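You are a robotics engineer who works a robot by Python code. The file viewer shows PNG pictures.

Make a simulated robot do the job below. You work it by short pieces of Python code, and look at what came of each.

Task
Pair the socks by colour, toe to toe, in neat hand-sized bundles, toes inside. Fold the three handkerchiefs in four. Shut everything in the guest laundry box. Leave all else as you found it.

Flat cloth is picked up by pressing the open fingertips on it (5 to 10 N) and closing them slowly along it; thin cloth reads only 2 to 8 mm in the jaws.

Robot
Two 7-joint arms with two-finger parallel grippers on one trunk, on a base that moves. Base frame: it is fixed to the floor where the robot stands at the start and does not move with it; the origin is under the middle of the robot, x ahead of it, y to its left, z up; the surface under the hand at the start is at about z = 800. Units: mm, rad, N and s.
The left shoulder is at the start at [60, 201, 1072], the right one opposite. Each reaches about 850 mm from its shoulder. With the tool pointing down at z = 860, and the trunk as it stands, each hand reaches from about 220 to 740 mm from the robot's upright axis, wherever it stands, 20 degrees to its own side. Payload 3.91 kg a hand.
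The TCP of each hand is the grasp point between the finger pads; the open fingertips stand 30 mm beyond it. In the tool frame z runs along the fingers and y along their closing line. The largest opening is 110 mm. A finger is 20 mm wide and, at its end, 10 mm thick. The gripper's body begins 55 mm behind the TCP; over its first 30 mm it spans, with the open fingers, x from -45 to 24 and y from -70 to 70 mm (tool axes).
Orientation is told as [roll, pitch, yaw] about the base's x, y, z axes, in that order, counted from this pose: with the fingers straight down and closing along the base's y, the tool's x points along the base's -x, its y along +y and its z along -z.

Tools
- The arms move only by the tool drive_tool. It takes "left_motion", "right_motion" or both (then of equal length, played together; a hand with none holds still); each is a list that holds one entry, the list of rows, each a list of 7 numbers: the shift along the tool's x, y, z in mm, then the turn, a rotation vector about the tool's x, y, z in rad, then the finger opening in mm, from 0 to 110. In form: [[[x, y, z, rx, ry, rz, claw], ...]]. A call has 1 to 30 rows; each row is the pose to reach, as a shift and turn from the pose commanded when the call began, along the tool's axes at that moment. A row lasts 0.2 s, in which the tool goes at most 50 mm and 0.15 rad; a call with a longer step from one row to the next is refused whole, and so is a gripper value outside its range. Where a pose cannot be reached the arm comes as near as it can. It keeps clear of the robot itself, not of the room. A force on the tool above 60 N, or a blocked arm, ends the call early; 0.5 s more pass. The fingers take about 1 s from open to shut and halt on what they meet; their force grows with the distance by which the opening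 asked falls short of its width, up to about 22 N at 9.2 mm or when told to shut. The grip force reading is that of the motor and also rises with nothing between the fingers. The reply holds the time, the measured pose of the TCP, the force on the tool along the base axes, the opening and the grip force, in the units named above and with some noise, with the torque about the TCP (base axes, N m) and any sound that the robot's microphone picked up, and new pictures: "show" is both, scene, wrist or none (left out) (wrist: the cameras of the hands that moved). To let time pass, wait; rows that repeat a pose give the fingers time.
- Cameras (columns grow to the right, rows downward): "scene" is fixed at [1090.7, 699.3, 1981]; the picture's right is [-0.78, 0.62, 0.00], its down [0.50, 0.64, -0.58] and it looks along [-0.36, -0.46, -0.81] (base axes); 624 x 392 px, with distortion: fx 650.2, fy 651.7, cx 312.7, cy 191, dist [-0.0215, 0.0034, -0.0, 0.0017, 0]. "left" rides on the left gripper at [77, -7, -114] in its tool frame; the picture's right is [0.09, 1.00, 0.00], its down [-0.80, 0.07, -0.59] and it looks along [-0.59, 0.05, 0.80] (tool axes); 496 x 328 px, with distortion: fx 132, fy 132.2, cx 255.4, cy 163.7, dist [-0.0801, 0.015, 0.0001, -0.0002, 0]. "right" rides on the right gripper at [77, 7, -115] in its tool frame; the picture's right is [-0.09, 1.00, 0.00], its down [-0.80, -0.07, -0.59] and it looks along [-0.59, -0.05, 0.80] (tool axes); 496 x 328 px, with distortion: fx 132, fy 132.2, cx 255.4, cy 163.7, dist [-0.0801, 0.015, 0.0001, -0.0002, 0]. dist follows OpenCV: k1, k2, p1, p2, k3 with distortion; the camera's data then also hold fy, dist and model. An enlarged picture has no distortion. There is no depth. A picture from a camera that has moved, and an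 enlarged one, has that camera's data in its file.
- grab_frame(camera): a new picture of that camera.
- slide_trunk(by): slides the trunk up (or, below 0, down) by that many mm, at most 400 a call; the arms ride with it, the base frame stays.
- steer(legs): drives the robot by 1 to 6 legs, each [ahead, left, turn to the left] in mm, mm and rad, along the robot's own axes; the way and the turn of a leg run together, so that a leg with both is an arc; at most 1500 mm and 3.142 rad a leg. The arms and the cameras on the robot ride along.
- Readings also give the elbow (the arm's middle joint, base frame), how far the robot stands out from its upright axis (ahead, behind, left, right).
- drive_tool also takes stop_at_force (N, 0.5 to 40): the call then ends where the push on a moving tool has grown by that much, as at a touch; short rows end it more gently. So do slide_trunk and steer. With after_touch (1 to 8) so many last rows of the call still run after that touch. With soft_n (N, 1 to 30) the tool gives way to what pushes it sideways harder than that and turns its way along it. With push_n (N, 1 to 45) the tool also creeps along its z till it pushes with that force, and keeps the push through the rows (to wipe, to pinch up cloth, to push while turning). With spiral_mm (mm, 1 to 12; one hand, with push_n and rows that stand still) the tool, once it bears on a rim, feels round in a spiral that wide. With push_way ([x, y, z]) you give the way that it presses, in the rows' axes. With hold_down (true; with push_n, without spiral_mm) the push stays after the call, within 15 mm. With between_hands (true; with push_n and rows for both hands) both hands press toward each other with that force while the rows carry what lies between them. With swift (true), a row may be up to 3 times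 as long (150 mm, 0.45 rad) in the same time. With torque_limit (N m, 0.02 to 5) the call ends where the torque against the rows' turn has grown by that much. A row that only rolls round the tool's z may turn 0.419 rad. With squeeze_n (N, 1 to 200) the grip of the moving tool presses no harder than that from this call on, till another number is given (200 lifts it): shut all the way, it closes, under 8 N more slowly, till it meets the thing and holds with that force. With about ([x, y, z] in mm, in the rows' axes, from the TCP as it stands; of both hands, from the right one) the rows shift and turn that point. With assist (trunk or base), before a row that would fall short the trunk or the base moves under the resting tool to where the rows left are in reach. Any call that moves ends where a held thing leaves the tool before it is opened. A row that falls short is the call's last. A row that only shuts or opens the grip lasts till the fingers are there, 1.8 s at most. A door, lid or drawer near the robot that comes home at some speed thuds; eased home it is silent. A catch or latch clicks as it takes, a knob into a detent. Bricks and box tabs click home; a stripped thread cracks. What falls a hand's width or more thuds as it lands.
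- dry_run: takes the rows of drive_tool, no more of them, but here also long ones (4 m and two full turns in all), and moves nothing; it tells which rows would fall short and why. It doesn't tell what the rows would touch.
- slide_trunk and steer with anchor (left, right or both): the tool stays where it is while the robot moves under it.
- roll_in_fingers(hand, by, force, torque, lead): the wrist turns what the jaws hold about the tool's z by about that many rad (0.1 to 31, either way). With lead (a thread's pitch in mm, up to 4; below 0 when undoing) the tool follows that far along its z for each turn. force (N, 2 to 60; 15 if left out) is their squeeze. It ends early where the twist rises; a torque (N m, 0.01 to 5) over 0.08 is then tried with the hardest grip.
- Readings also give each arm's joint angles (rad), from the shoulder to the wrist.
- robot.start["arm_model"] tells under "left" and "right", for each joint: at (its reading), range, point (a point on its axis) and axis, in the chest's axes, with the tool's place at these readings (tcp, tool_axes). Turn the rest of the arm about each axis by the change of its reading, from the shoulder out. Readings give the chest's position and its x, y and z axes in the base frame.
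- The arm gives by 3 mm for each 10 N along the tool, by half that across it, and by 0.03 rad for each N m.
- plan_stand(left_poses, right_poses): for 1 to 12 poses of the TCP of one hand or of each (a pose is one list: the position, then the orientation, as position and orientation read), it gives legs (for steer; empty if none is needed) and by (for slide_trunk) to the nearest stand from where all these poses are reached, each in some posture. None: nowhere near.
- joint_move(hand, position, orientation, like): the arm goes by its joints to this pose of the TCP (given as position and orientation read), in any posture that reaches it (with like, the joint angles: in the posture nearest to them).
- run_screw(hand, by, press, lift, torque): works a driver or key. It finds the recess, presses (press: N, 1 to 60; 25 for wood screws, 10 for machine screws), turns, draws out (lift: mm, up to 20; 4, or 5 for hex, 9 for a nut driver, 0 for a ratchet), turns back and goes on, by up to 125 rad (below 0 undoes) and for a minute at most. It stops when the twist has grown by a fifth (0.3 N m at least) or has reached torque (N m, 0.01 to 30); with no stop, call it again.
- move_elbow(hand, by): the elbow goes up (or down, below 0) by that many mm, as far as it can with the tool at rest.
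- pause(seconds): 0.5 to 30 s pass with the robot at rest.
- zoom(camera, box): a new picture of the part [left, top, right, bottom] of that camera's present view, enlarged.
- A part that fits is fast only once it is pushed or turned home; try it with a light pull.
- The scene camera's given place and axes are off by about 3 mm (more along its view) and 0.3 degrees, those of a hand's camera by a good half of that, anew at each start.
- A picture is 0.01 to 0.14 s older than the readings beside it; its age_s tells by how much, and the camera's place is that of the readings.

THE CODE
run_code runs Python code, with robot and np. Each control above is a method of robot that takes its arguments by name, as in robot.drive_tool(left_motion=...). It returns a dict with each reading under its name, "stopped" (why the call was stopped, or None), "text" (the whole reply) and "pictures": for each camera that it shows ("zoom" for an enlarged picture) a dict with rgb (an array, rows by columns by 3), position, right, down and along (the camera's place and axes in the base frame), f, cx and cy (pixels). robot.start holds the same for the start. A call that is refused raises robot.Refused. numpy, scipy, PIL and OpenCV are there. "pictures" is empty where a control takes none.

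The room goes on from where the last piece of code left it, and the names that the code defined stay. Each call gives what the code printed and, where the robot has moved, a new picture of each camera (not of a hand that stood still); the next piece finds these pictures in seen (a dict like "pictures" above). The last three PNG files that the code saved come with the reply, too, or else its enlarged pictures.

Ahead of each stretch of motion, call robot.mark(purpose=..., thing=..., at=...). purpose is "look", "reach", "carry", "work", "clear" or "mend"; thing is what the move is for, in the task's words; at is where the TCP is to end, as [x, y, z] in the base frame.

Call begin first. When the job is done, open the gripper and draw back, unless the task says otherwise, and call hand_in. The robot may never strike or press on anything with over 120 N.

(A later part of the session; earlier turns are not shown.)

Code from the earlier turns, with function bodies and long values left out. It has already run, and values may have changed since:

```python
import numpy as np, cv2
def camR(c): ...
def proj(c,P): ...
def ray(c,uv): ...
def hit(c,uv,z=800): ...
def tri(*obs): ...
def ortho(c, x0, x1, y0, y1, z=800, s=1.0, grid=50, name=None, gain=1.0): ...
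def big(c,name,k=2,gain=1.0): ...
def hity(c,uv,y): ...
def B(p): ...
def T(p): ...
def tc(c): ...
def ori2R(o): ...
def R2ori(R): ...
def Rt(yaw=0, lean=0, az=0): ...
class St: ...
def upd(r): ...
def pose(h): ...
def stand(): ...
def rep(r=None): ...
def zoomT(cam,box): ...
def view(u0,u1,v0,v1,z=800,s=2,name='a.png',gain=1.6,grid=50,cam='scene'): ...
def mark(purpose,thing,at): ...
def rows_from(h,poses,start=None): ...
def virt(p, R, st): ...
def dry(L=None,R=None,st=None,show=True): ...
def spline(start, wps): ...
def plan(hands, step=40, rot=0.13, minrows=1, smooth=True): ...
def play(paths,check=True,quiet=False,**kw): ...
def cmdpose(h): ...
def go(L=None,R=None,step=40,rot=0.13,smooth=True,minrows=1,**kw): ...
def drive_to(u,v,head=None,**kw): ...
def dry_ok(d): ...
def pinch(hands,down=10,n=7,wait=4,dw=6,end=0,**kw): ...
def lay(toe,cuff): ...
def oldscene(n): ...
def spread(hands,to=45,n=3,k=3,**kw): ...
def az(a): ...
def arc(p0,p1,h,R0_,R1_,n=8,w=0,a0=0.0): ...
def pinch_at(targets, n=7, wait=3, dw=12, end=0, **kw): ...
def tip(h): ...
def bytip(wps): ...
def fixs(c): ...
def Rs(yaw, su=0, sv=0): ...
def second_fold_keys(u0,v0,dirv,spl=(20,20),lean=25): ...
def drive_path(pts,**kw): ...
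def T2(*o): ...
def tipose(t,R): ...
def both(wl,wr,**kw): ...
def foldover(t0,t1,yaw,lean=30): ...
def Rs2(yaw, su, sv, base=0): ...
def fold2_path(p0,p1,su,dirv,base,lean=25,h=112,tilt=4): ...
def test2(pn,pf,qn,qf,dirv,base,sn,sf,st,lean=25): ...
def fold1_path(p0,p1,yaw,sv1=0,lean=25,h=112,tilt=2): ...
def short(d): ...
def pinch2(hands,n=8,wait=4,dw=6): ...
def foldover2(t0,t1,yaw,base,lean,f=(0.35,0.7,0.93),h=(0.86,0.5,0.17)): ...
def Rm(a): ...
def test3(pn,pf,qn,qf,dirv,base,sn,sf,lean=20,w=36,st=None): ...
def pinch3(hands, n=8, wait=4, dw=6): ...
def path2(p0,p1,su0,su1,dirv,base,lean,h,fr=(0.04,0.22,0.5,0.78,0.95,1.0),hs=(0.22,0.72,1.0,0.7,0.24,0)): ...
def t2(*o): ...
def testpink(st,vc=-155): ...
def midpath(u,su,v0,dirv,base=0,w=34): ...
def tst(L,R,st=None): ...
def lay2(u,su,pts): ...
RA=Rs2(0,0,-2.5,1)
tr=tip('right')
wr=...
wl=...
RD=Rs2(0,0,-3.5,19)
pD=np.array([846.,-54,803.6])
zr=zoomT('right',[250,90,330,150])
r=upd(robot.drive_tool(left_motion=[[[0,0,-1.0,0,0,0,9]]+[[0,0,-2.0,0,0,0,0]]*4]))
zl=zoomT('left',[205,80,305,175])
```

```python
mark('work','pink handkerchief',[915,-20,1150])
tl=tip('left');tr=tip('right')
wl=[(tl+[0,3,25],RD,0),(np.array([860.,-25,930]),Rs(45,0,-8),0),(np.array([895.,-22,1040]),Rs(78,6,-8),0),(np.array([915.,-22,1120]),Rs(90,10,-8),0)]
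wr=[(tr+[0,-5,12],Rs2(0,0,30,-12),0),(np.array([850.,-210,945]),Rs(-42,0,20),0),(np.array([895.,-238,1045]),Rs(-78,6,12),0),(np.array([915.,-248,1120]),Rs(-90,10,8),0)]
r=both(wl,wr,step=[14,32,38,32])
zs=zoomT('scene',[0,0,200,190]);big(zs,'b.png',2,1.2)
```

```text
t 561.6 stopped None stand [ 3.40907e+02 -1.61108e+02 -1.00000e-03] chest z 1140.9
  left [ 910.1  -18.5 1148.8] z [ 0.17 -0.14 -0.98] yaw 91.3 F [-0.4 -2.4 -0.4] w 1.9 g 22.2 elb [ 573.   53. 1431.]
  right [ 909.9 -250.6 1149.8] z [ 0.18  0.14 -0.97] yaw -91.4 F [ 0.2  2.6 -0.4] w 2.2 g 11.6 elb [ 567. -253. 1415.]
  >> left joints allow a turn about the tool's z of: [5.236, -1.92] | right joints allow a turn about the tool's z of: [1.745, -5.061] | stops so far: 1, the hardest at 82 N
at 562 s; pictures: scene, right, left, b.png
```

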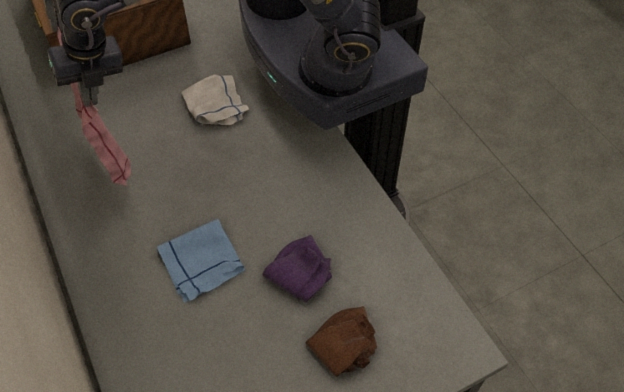

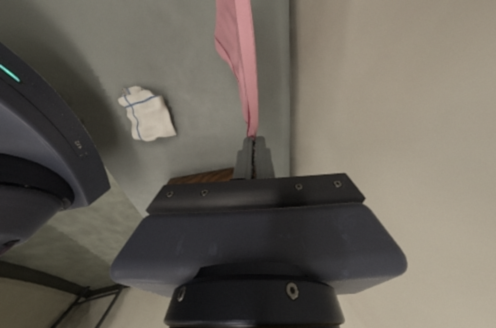

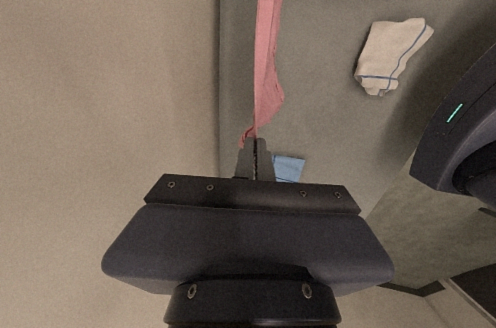

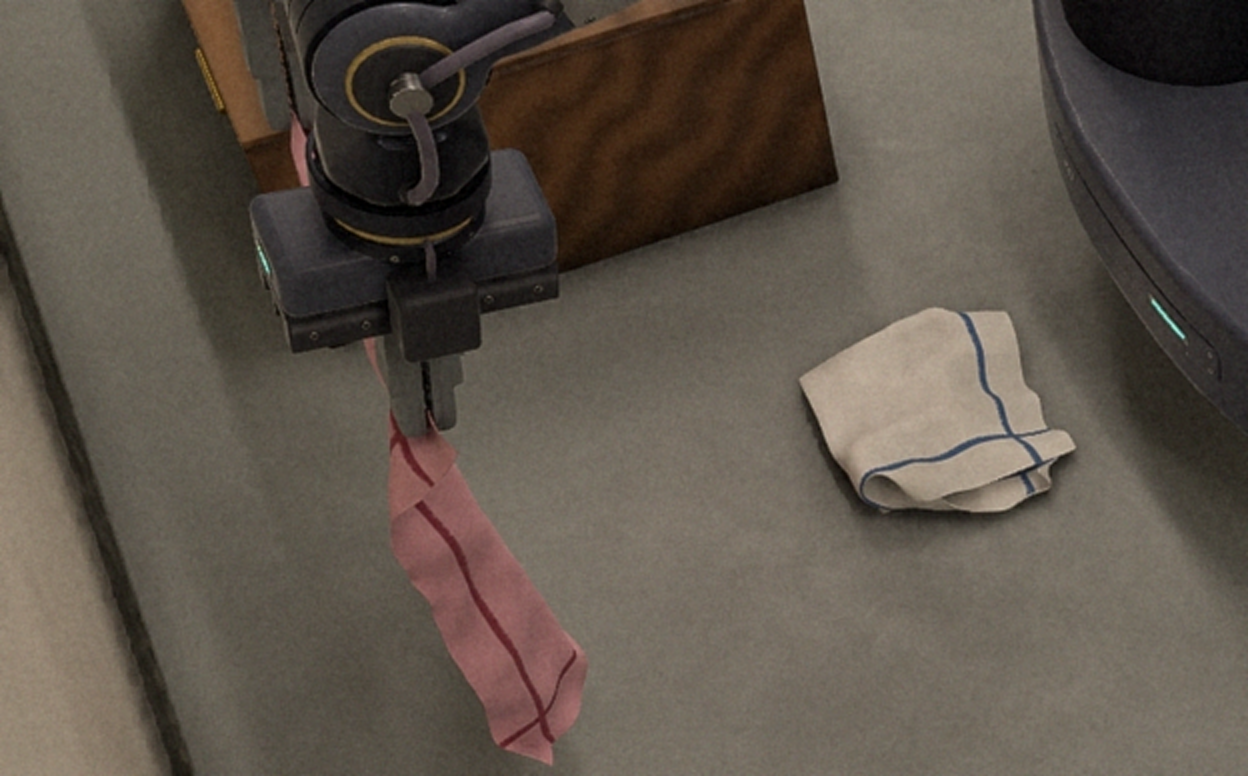

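```python
zl=zoomT('left',[205,60,305,175]);big(zl,'a.png',2,1.3)
zr=zoomT('right',[190,0,310,175]);big(zr,'b.png',2,1.3)
zs=zoomT('scene',[60,75,150,195]);big(zs,'c.png',2,1.5)
```

```text
at 566 s; pictures: a.png, b.png, c.png
```

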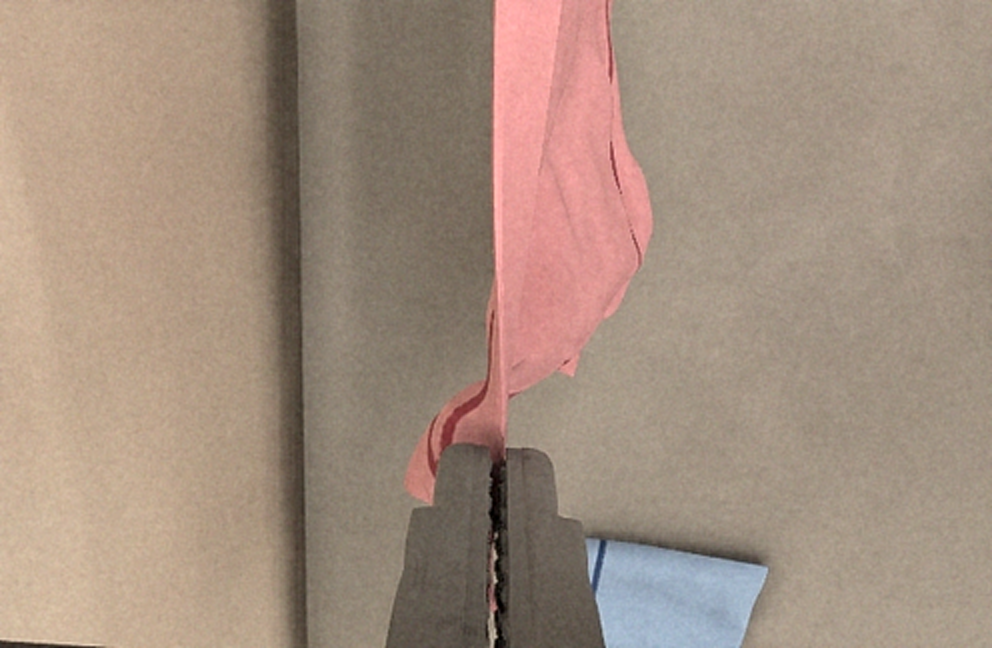

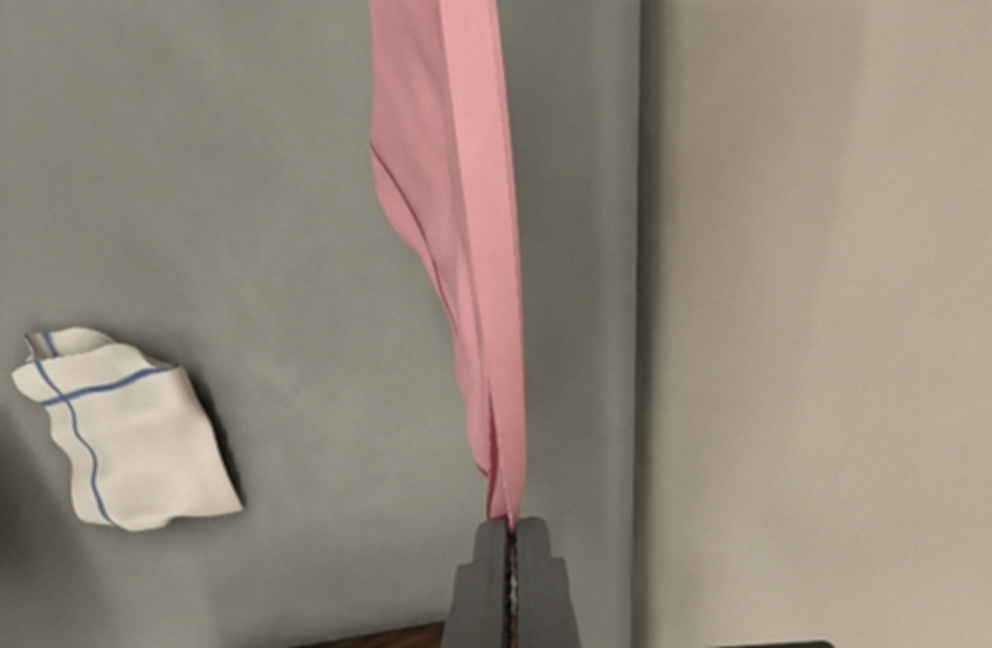

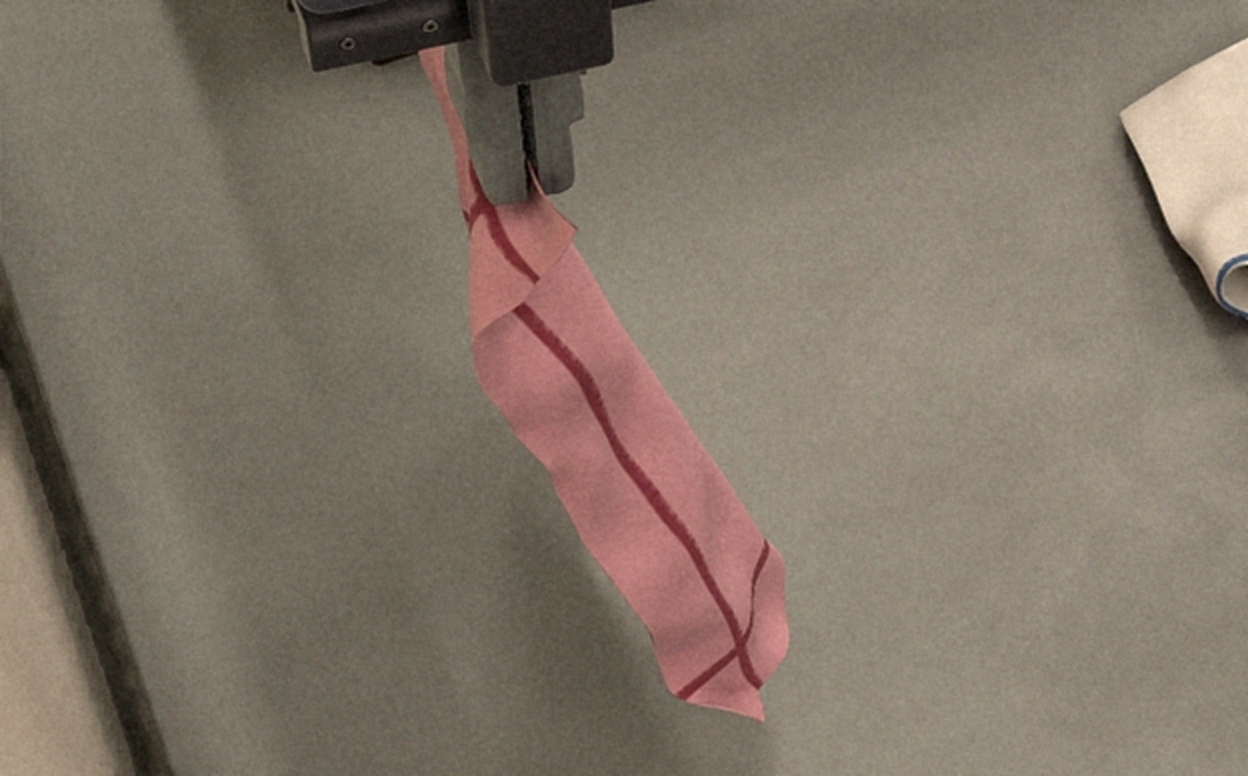

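```python
mark('work','pink handkerchief',[730,-26,955])
pts=[(975,1095),(975,1062),(925,1025),(860,988),(795,955),(735,925)]
wl=[(np.array([u,-26.,z]),Rs(90,10,2),0) for u,z in pts];wr=[(np.array([u,-247.,z]),Rs(-90,10,10),0) for u,z in pts]
r=both(wl,wr,step=[25,18,22,25,25,20])
view(680,1000,-310,50,801,3,'w0.png',1.2);
view(680,1000,-310,50,801,3,'w1.png',1.3,cam='left');
view(680,1000,-310,50,801,3,'w2.png',1.1,cam='right');
```

```text
t 569.9 stopped None stand [ 3.40907e+02 -1.61108e+02 -1.00000e-03] chest z 1140.4
  left [729.8 -26.2 954. ] z [ 0.18  0.04 -0.98] yaw 89.3 F [-0.3 -2.1  0. ] w 1.9 g 21.6 elb [ 556.  -11. 1437.]
  right [ 728.6 -253.4  954. ] z [ 0.18  0.17 -0.97] yaw -91.8 F [ 0.2  2.2 -0.4] w 2.2 g 11.7 elb [ 550. -278. 1432.]
  >> left joints allow a turn about the tool's z of: [5.934, -2.094] | right joints allow a turn about the tool's z of: [2.269, -5.934] | stops so far: 1, the hardest at 82 N
at 570 s; pictures: scene, right, left, w0.png, w1.png, w2.png
```

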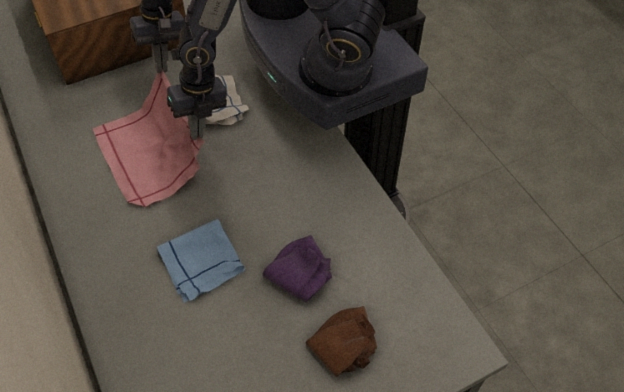

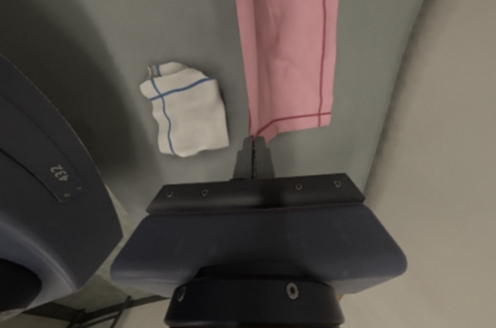

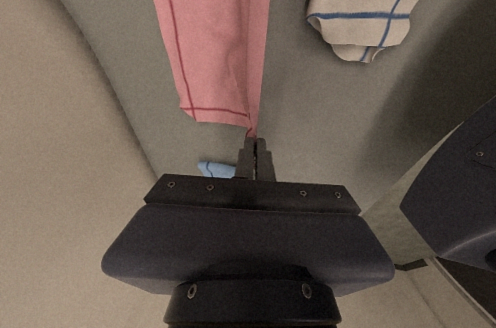

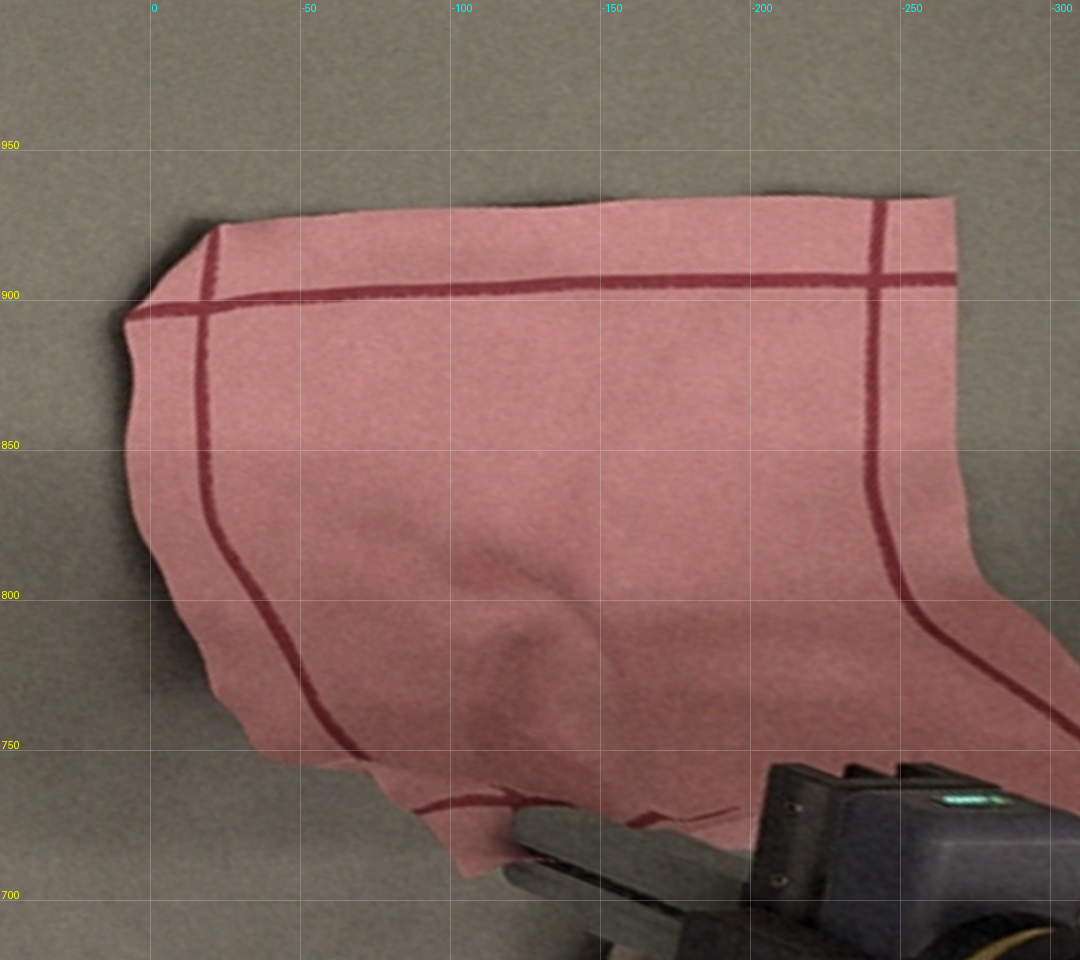

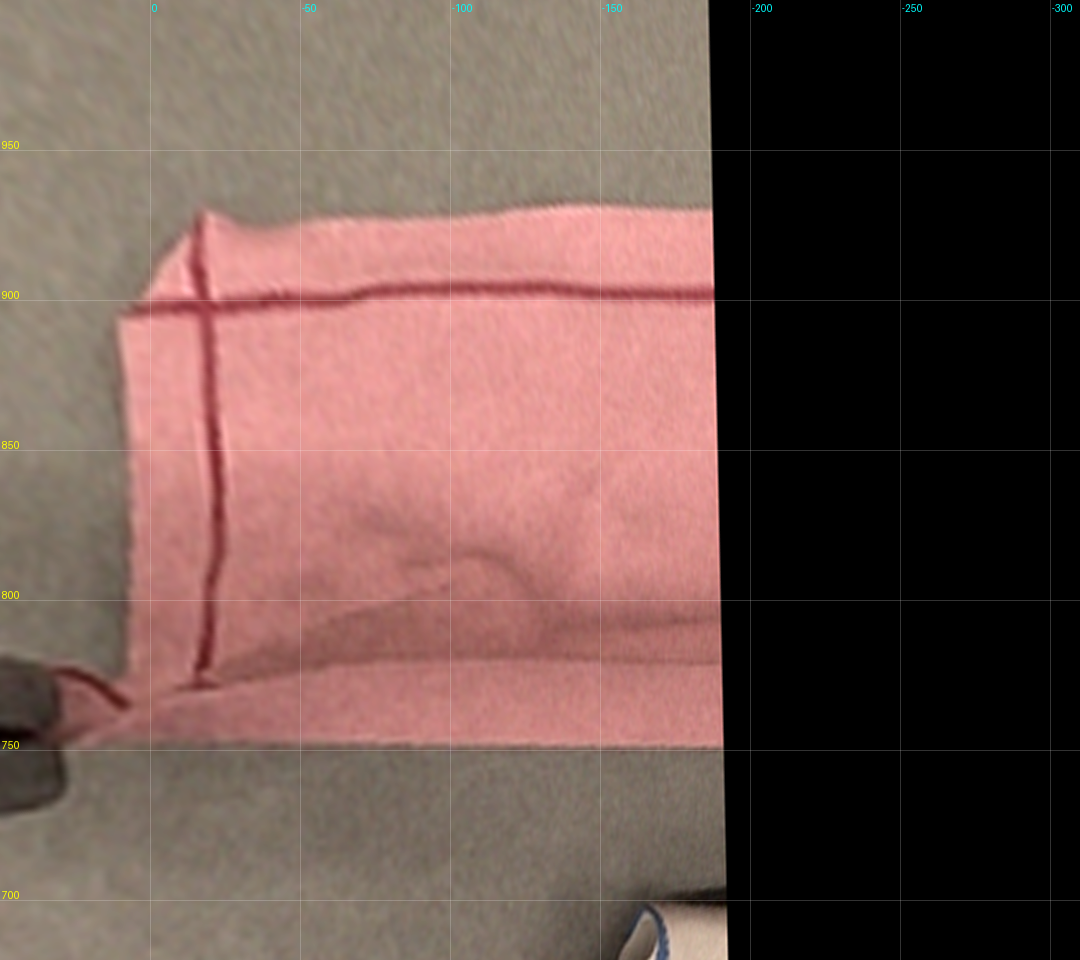

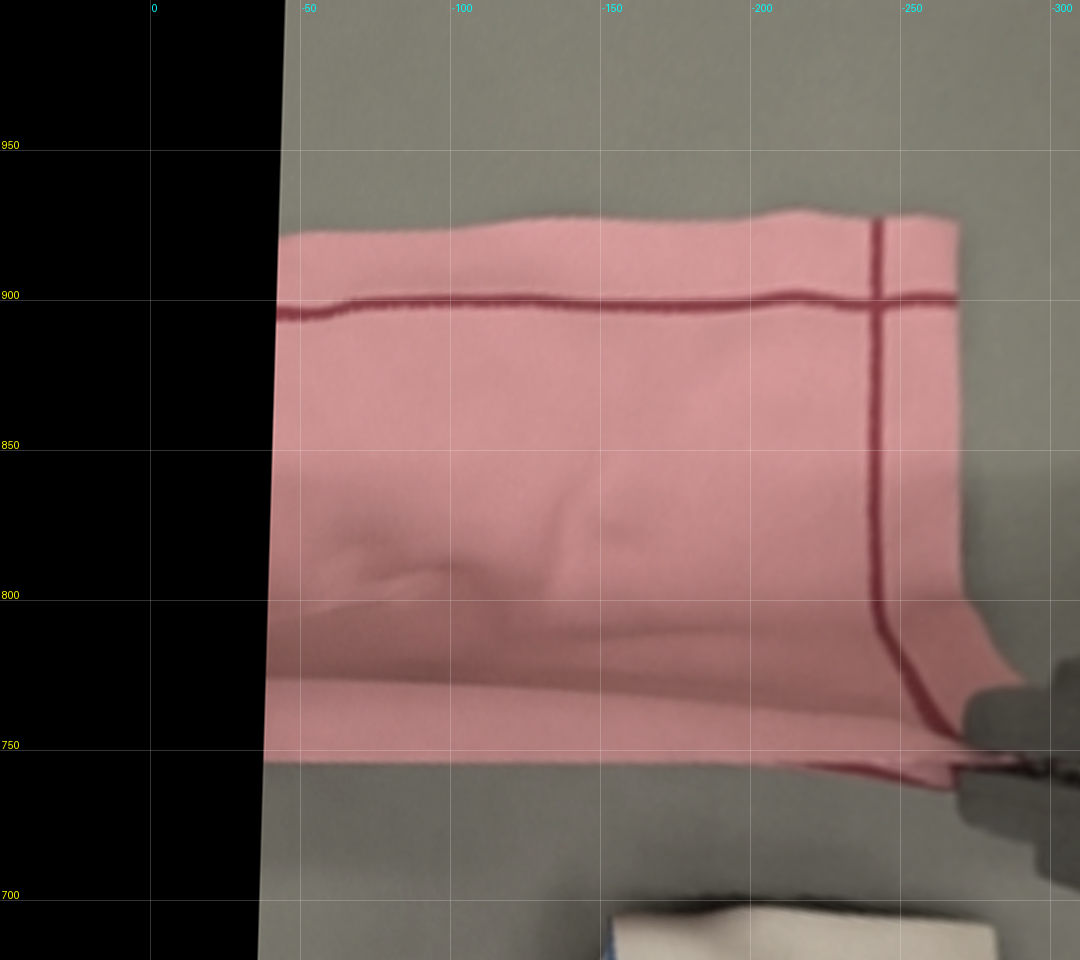

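```python
mark('work','pink handkerchief',[880,-34,840])
def PL(u,v,z,su): return (np.array([u,v,z],float),Rs2(90,su,2,1),0)
def PR(u,v,z,su): return (np.array([u,v,z],float),Rs2(-90,su,10,1),0)
wl=[PL(785,-30,915,4),PL(838,-33,878,-8),PL(876,-35,835,-18)]
wr=[PR(787,-249,915,4),PR(842,-252,878,-8),PR(881,-253.5,835,-18)]
r=both(wl,wr,step=[22,22,16])
view(740,980,-310,50,803,3,'w0.png',1.2);
zl=zoomT('left',[190,60,330,175]);zr=zoomT('right',[170,60,310,175])
big(zl,'a.png',2,1.3);big(zr,'b.png',2,1.2)
```

```text
t 572.7 stopped None stand [ 3.40907e+02 -1.61108e+02 -1.00000e-03] chest z 1140.5
  left [884.5 -34.5 863.9] z [-0.31  0.03 -0.95] yaw 91.7 F [-0.6 -0.4  0. ] w 1.9 g 21.4 elb [ 7.120e+02 -1.000e+00  1.266e+03]
  right [ 890.  -257.8  863.2] z [-0.32  0.16 -0.94] yaw -85.7 F [-0.1  0.3 -0.3] w 2.2 g 11.1 elb [ 704. -253. 1243.]
  >> left joints allow a turn about the tool's z of: [5.236, -1.571] | right joints allow a turn about the tool's z of: [1.745, -5.061] | stops so far: 1, the hardest at 82 N
at 573 s; pictures: scene, right, left, w0.png, a.png, b.png
```

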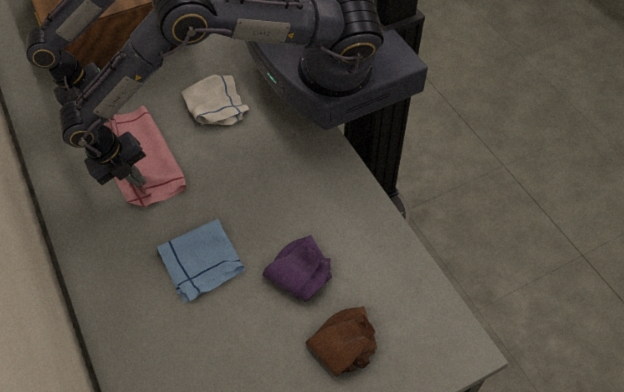

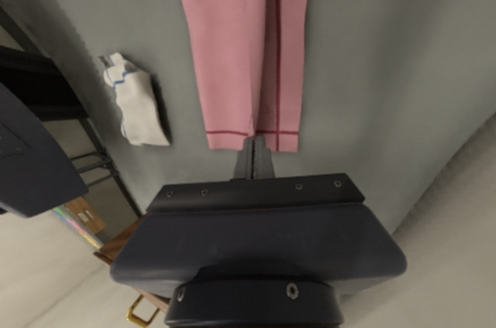

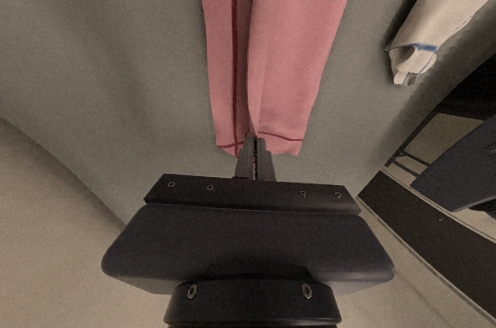

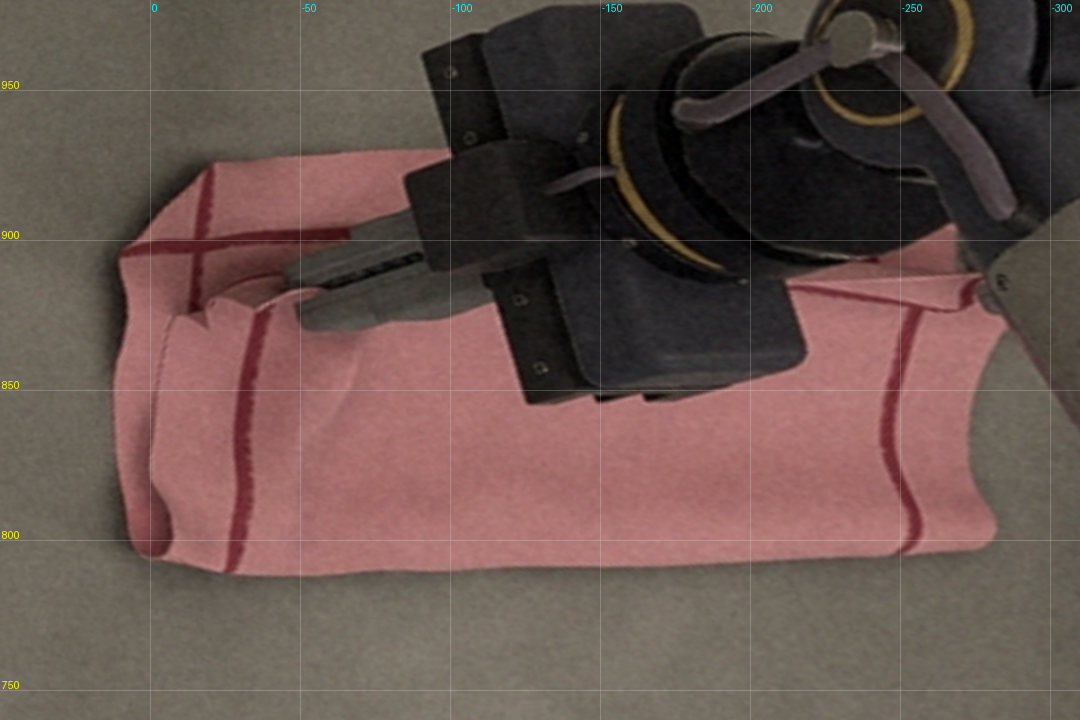

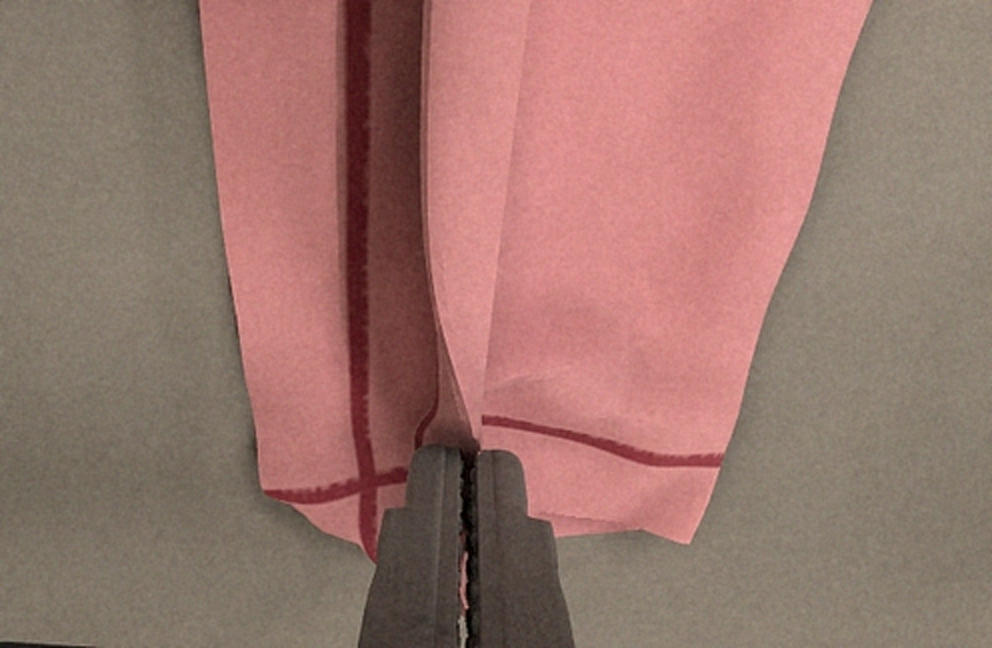

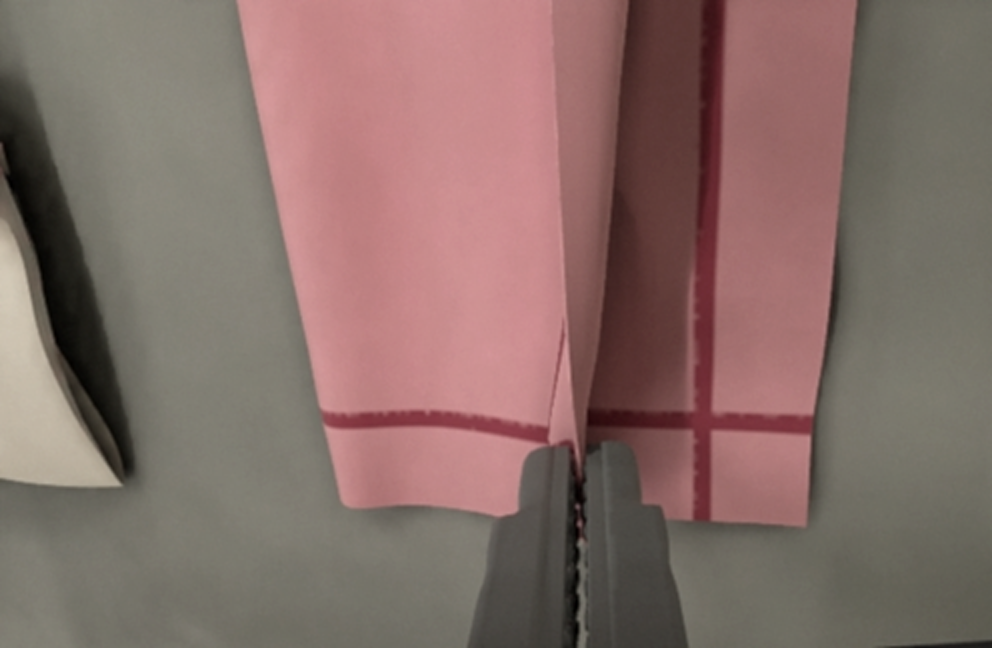

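```python
wl=[PL(891,-35,824,-26),PL(897,-35,813,-30)]
wr=[PR(896,-253.5,824,-26),PR(902,-253.5,814,-30)]
r=both(wl,wr,step=[10,8])
view(740,980,-310,50,803,3,'w0.png',1.2);
zl=zoomT('left',[190,60,330,175]);zr=zoomT('right',[170,60,310,175])
big(zl,'a.png',2,1.3);big(zr,'b.png',2,1.2)
```

```text
t 574.1 stopped None stand [ 3.40907e+02 -1.61108e+02 -1.00000e-03] chest z 1140.5
  left [913.6 -35.9 838.2] z [-0.5   0.02 -0.86] yaw 92.4 F [-0.5 -0.2 -0.1] w 1.9 g 22.3 elb [ 736.   -2. 1156.]
  right [ 917.6 -258.1  838.8] z [-0.5   0.14 -0.85] yaw -83.3 F [-0.4  0.6  0. ] w 2.2 g 11.5 elb [ 732. -290. 1144.]
  >> left joints allow a turn about the tool's z of: [4.887, -1.396] | right joints allow a turn about the tool's z of: [1.571, -4.538] | stops so far: 1, the hardest at 82 N
at 574 s; pictures: scene, right, left, w0.png, a.png, b.png
```

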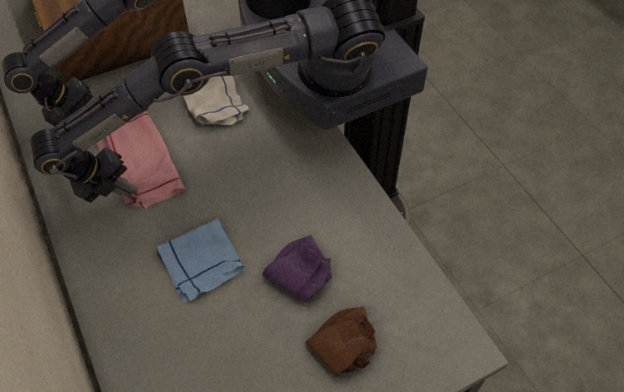

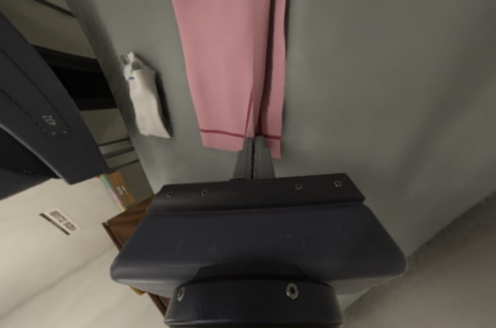

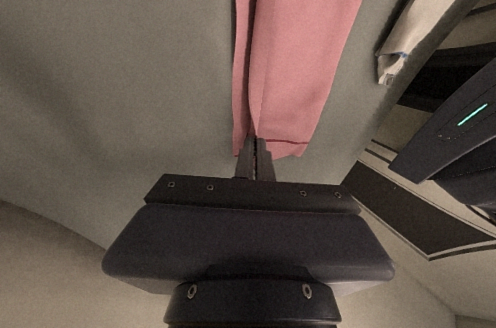

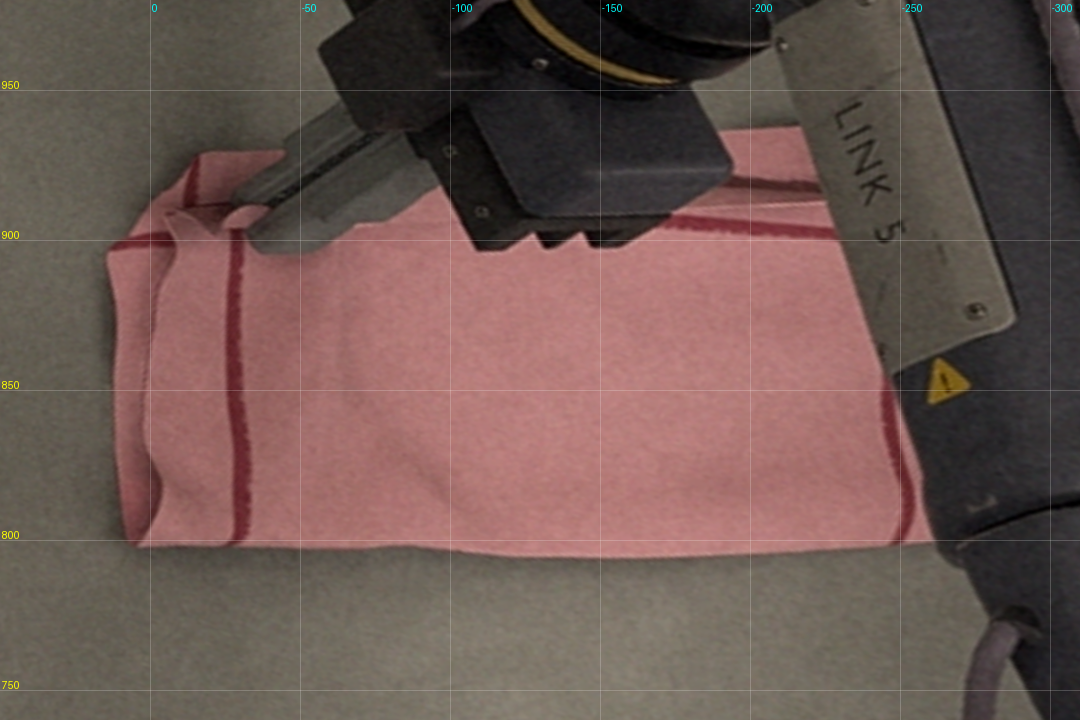

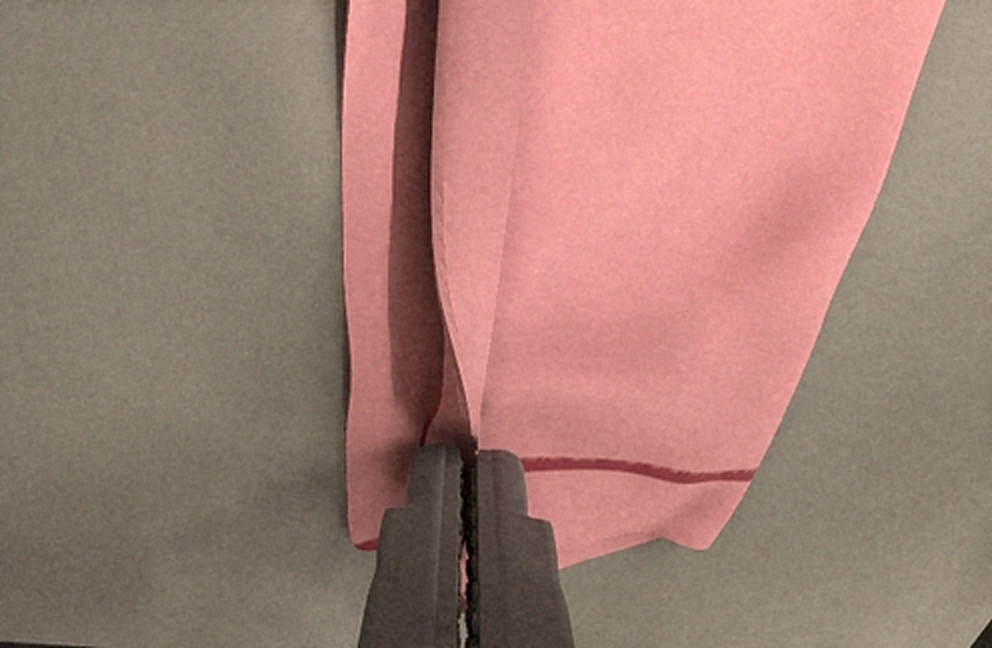

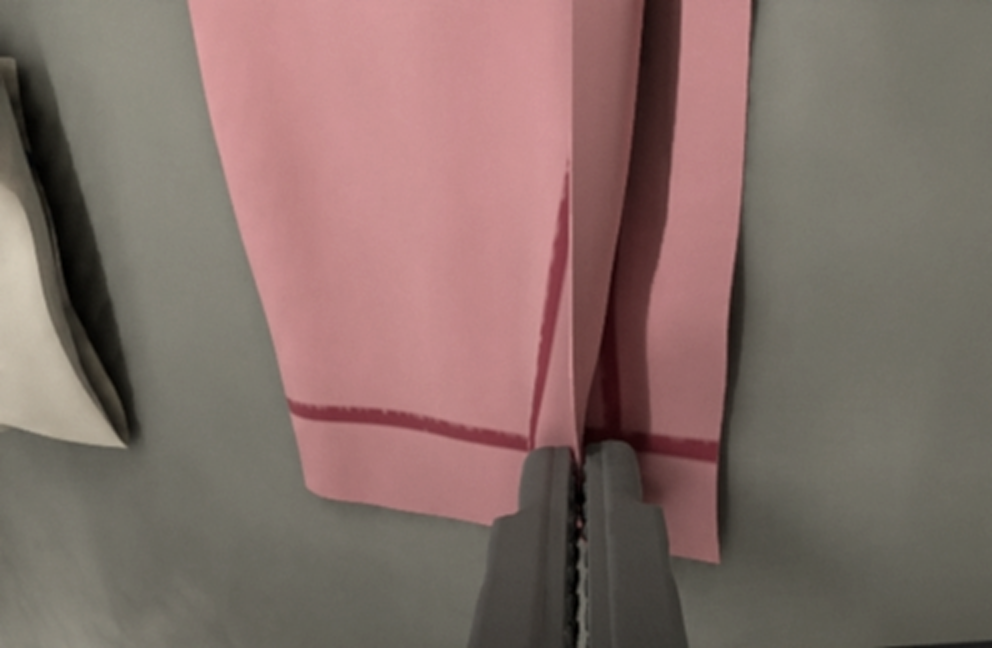

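```python
mark('clear','pink handkerchief',[915,-40,890])
def O(p,w): return (p[0],p[1],w)
r=both([O(PL(901,-35,815,-26),16)],[O(PR(906,-253.5,816,-26),16)],minrows=3,quiet=True)
wl=[O(PL(926,-35,812,-12),18),O(PL(936,-35,826,-8),20),(np.array([925.,-40,865]),Rs(60,-10,0),30)]
wr=[O(PR(931,-253.5,814,-12),18),O(PR(941,-253.5,828,-8),20),(np.array([900.,-250,868]),Rs(-65,2,6),30)]
r=both(wl,wr,step=[10,14,30])
view(740,980,-310,50,803,3,'w0.png',1.2);
zl=zoomT('left',[160,0,330,175]);zr=zoomT('right',[170,0,340,175])
big(zl,'a.png',2,1.3);big(zr,'b.png',2,1.2)
```

```text
t 577.5 stopped None stand [ 3.40907e+02 -1.61108e+02 -1.00000e-03] chest z 1140.5
  left [930.3 -39.8 895.2] z [-0.17 -0.   -0.99] yaw 59.9 F [-0.5 -0.3 -0.1] w 30.4 g 0.0 elb [ 711.   17. 1275.]
  right [ 898.5 -253.1  898.2] z [ 0.04  0.11 -0.99] yaw -65.2 F [ 0.4  0.1 -0.1] w 30.7 g 0.0 elb [ 664. -244. 1318.]
  >> left joints allow a turn about the tool's z of: [4.538, -2.094] | right joints allow a turn about the tool's z of: [2.443, -4.887] | stops so far: 1, the hardest at 82 N
at 578 s; pictures: scene, right, left, w0.png, a.png, b.png
```

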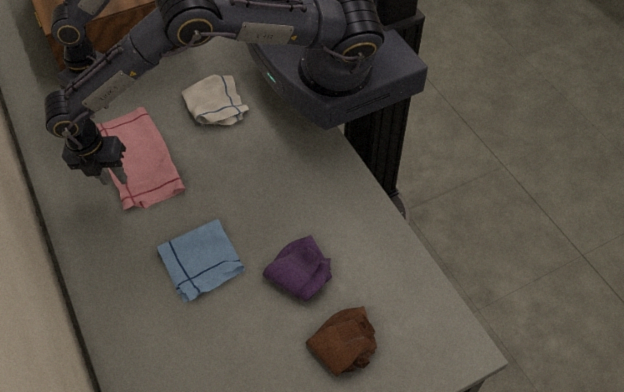

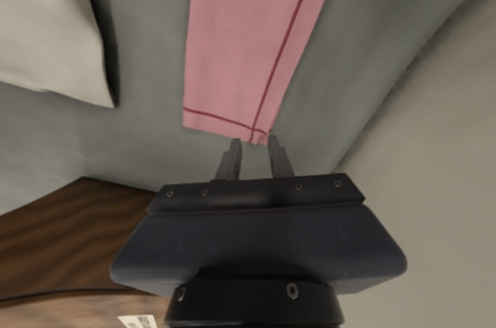

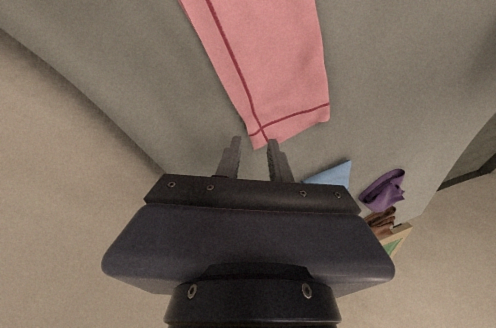

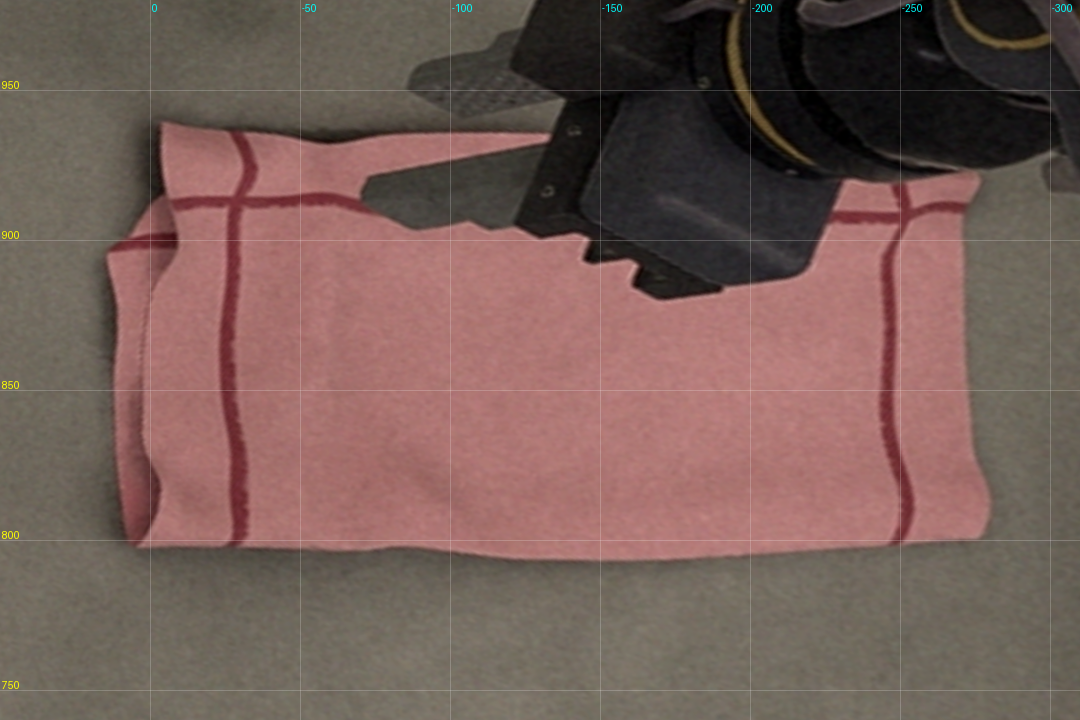

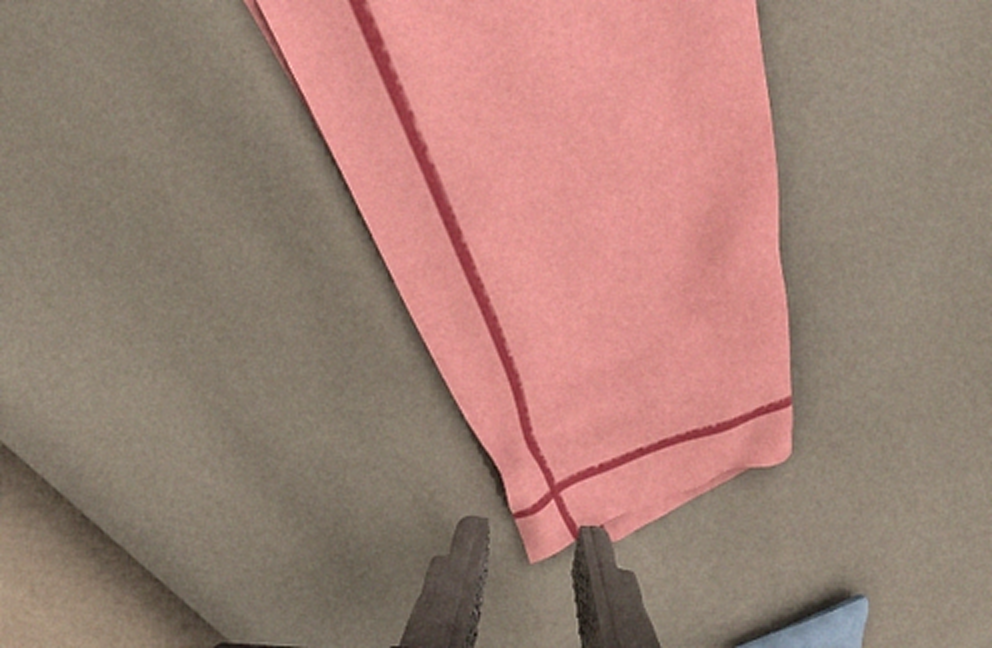

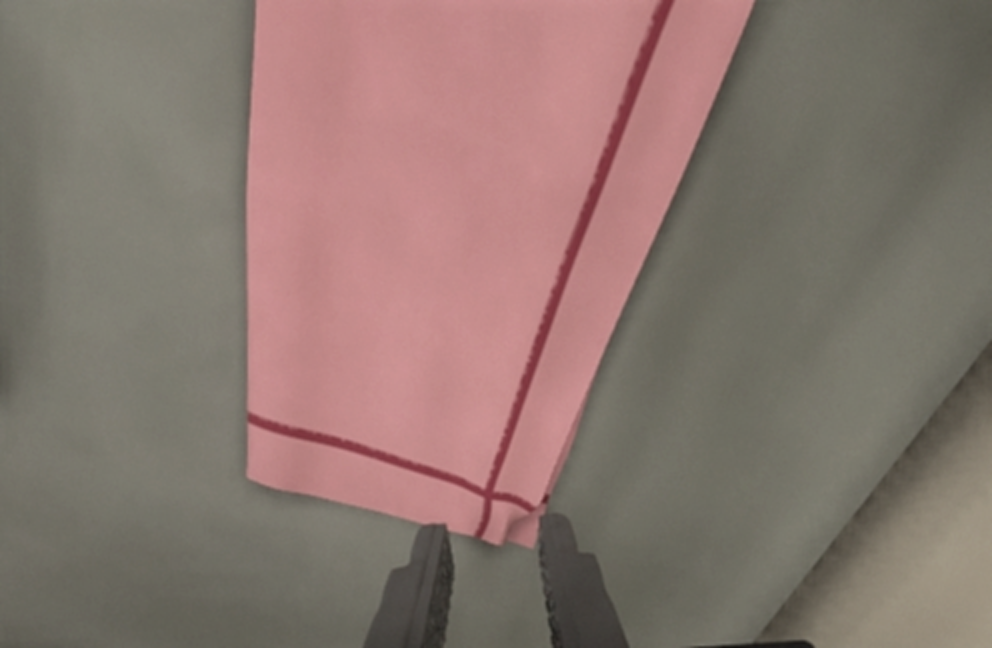

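```python
def vf(pn,pf,qn,qf,sn=12,sf=-19,lean=24):
    n=[(pn+[-10,0,60],Rs2(0,25,0,0),28),(pn,Rs2(0,8,0,0),28)]+path2(pn,qn,8,sn,-1,0,lean,95)+[(qn+[0,-28,2],Rs2(0,sn,10,0),18)]
    f=[(pf+[0,0,60],Rs2(0,0,0,0),28),(pf,Rs2(0,-24,0,0),28)]+path2(pf,qf,-24,sf,-1,0,lean,95)+[(qf+[0,-28,2],Rs2(0,sf,10,0),18)]
    return n,f
n,f=vf(np.array([808.,-12,805]),np.array([886.,-12,805]),np.array([810.,-250,814]),np.array([888.,-250,814]),14,-22)
for st in (None,(345,-161,-0.15),(345,-161,-0.3),(345,-220,-0.2),(345,-161,0.15),(345,-120,0.15),(345,-100,0)):
    print(st,'left near:',tst(n,f,st),'|| right near:',tst(f,n,st))
view(770,950,-70,40,803,5,'a.png',1.3,cam='left');
```

```text
None left near: left: row 1 (row 1: the arm would meet the other arm; short by 77.0 mm and 0.611 rad | right: row 1, 2, 3, 4 (row 1: the arm would meet the other arm; short by 112.0 mm and 0.524 rad || right near: left: row 6, 7, 8, 9 (row 6: joint 4 at its end (1 is at the shoulder); short by 10.0 mm and 0.017 rad
(345, -161, -0.15) left near: left: row 1, 2, 3, 4, 5 (row 1: the arm would meet the other arm; short by 98.0 mm and 0.524 rad | right: row 1, 2, 3, 4 (row 1: the arm would meet the other arm; short by 169.0 mm and 0.681 rad || right near: left: row 7, 8, 9 (row 7: joint 4 at its end (1 is at the shoulder); short by 8.0 mm and 0.0 rad
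(345, -161, -0.3) left near: left: row 2, 3, 4, 5, 6, 7, 8, 9 (row 2: the arm would meet the other arm; short by 38.0 mm and 0.192 rad | right: row 1, 2, 3, 4, 5 (row 1: the arm would meet the other arm; short by 211.0 mm and 0.75 rad || right near: every row is in reach
(345, -220, -0.2) left near: left: row 1, 2, 3, 4, 5, 6 (row 1: the arm would meet the other arm; short by 108.0 mm and 0.436 rad | right: row 1, 2, 3, 4, 5 (row 1: the arm would meet the other arm; short by 211.0 mm and 0.698 rad || right near: every row is in reach
(345, -161, 0.15) left near: left: row 1 (row 1: the arm would meet the other arm; short by 67.0 mm and 0.646 rad | right: row 1 (row 1: the arm would meet the other arm; short by 79.0 mm and 0.489 rad || right near: left: row 6, 7, 8, 9 (row 6: joint 4 at its end (1 is at the shoulder); short by 57.0 mm and 0.105 rad
(345, -120, 0.15) left near: left: row 1 (row 1: the arm would meet the other arm; short by 78.0 mm and 0.663 rad | right: row 1 (row 1: the arm would meet the other arm; short by 59.0 mm and 0.489 rad || right near: left: row 5, 6, 7, 8, 9 (row 5: joint 4 at its end (1 is at the shoulder); short by 15.0 mm and 0.017 rad
(345, -100, 0) left near: left: row 1 (row 1: the arm would meet the other arm; short by 78.0 mm and 0.628 rad | right: row 1, 2 (row 1: the arm would meet the other arm; short by 90.0 mm and 0.576 rad || right near: left: row 6, 7, 8, 9 (row 6: joint 4 at its end (1 is at the shoulder); short by 50.0 mm and 0.087 rad
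at 578 s; pictures: scene, a.png
```

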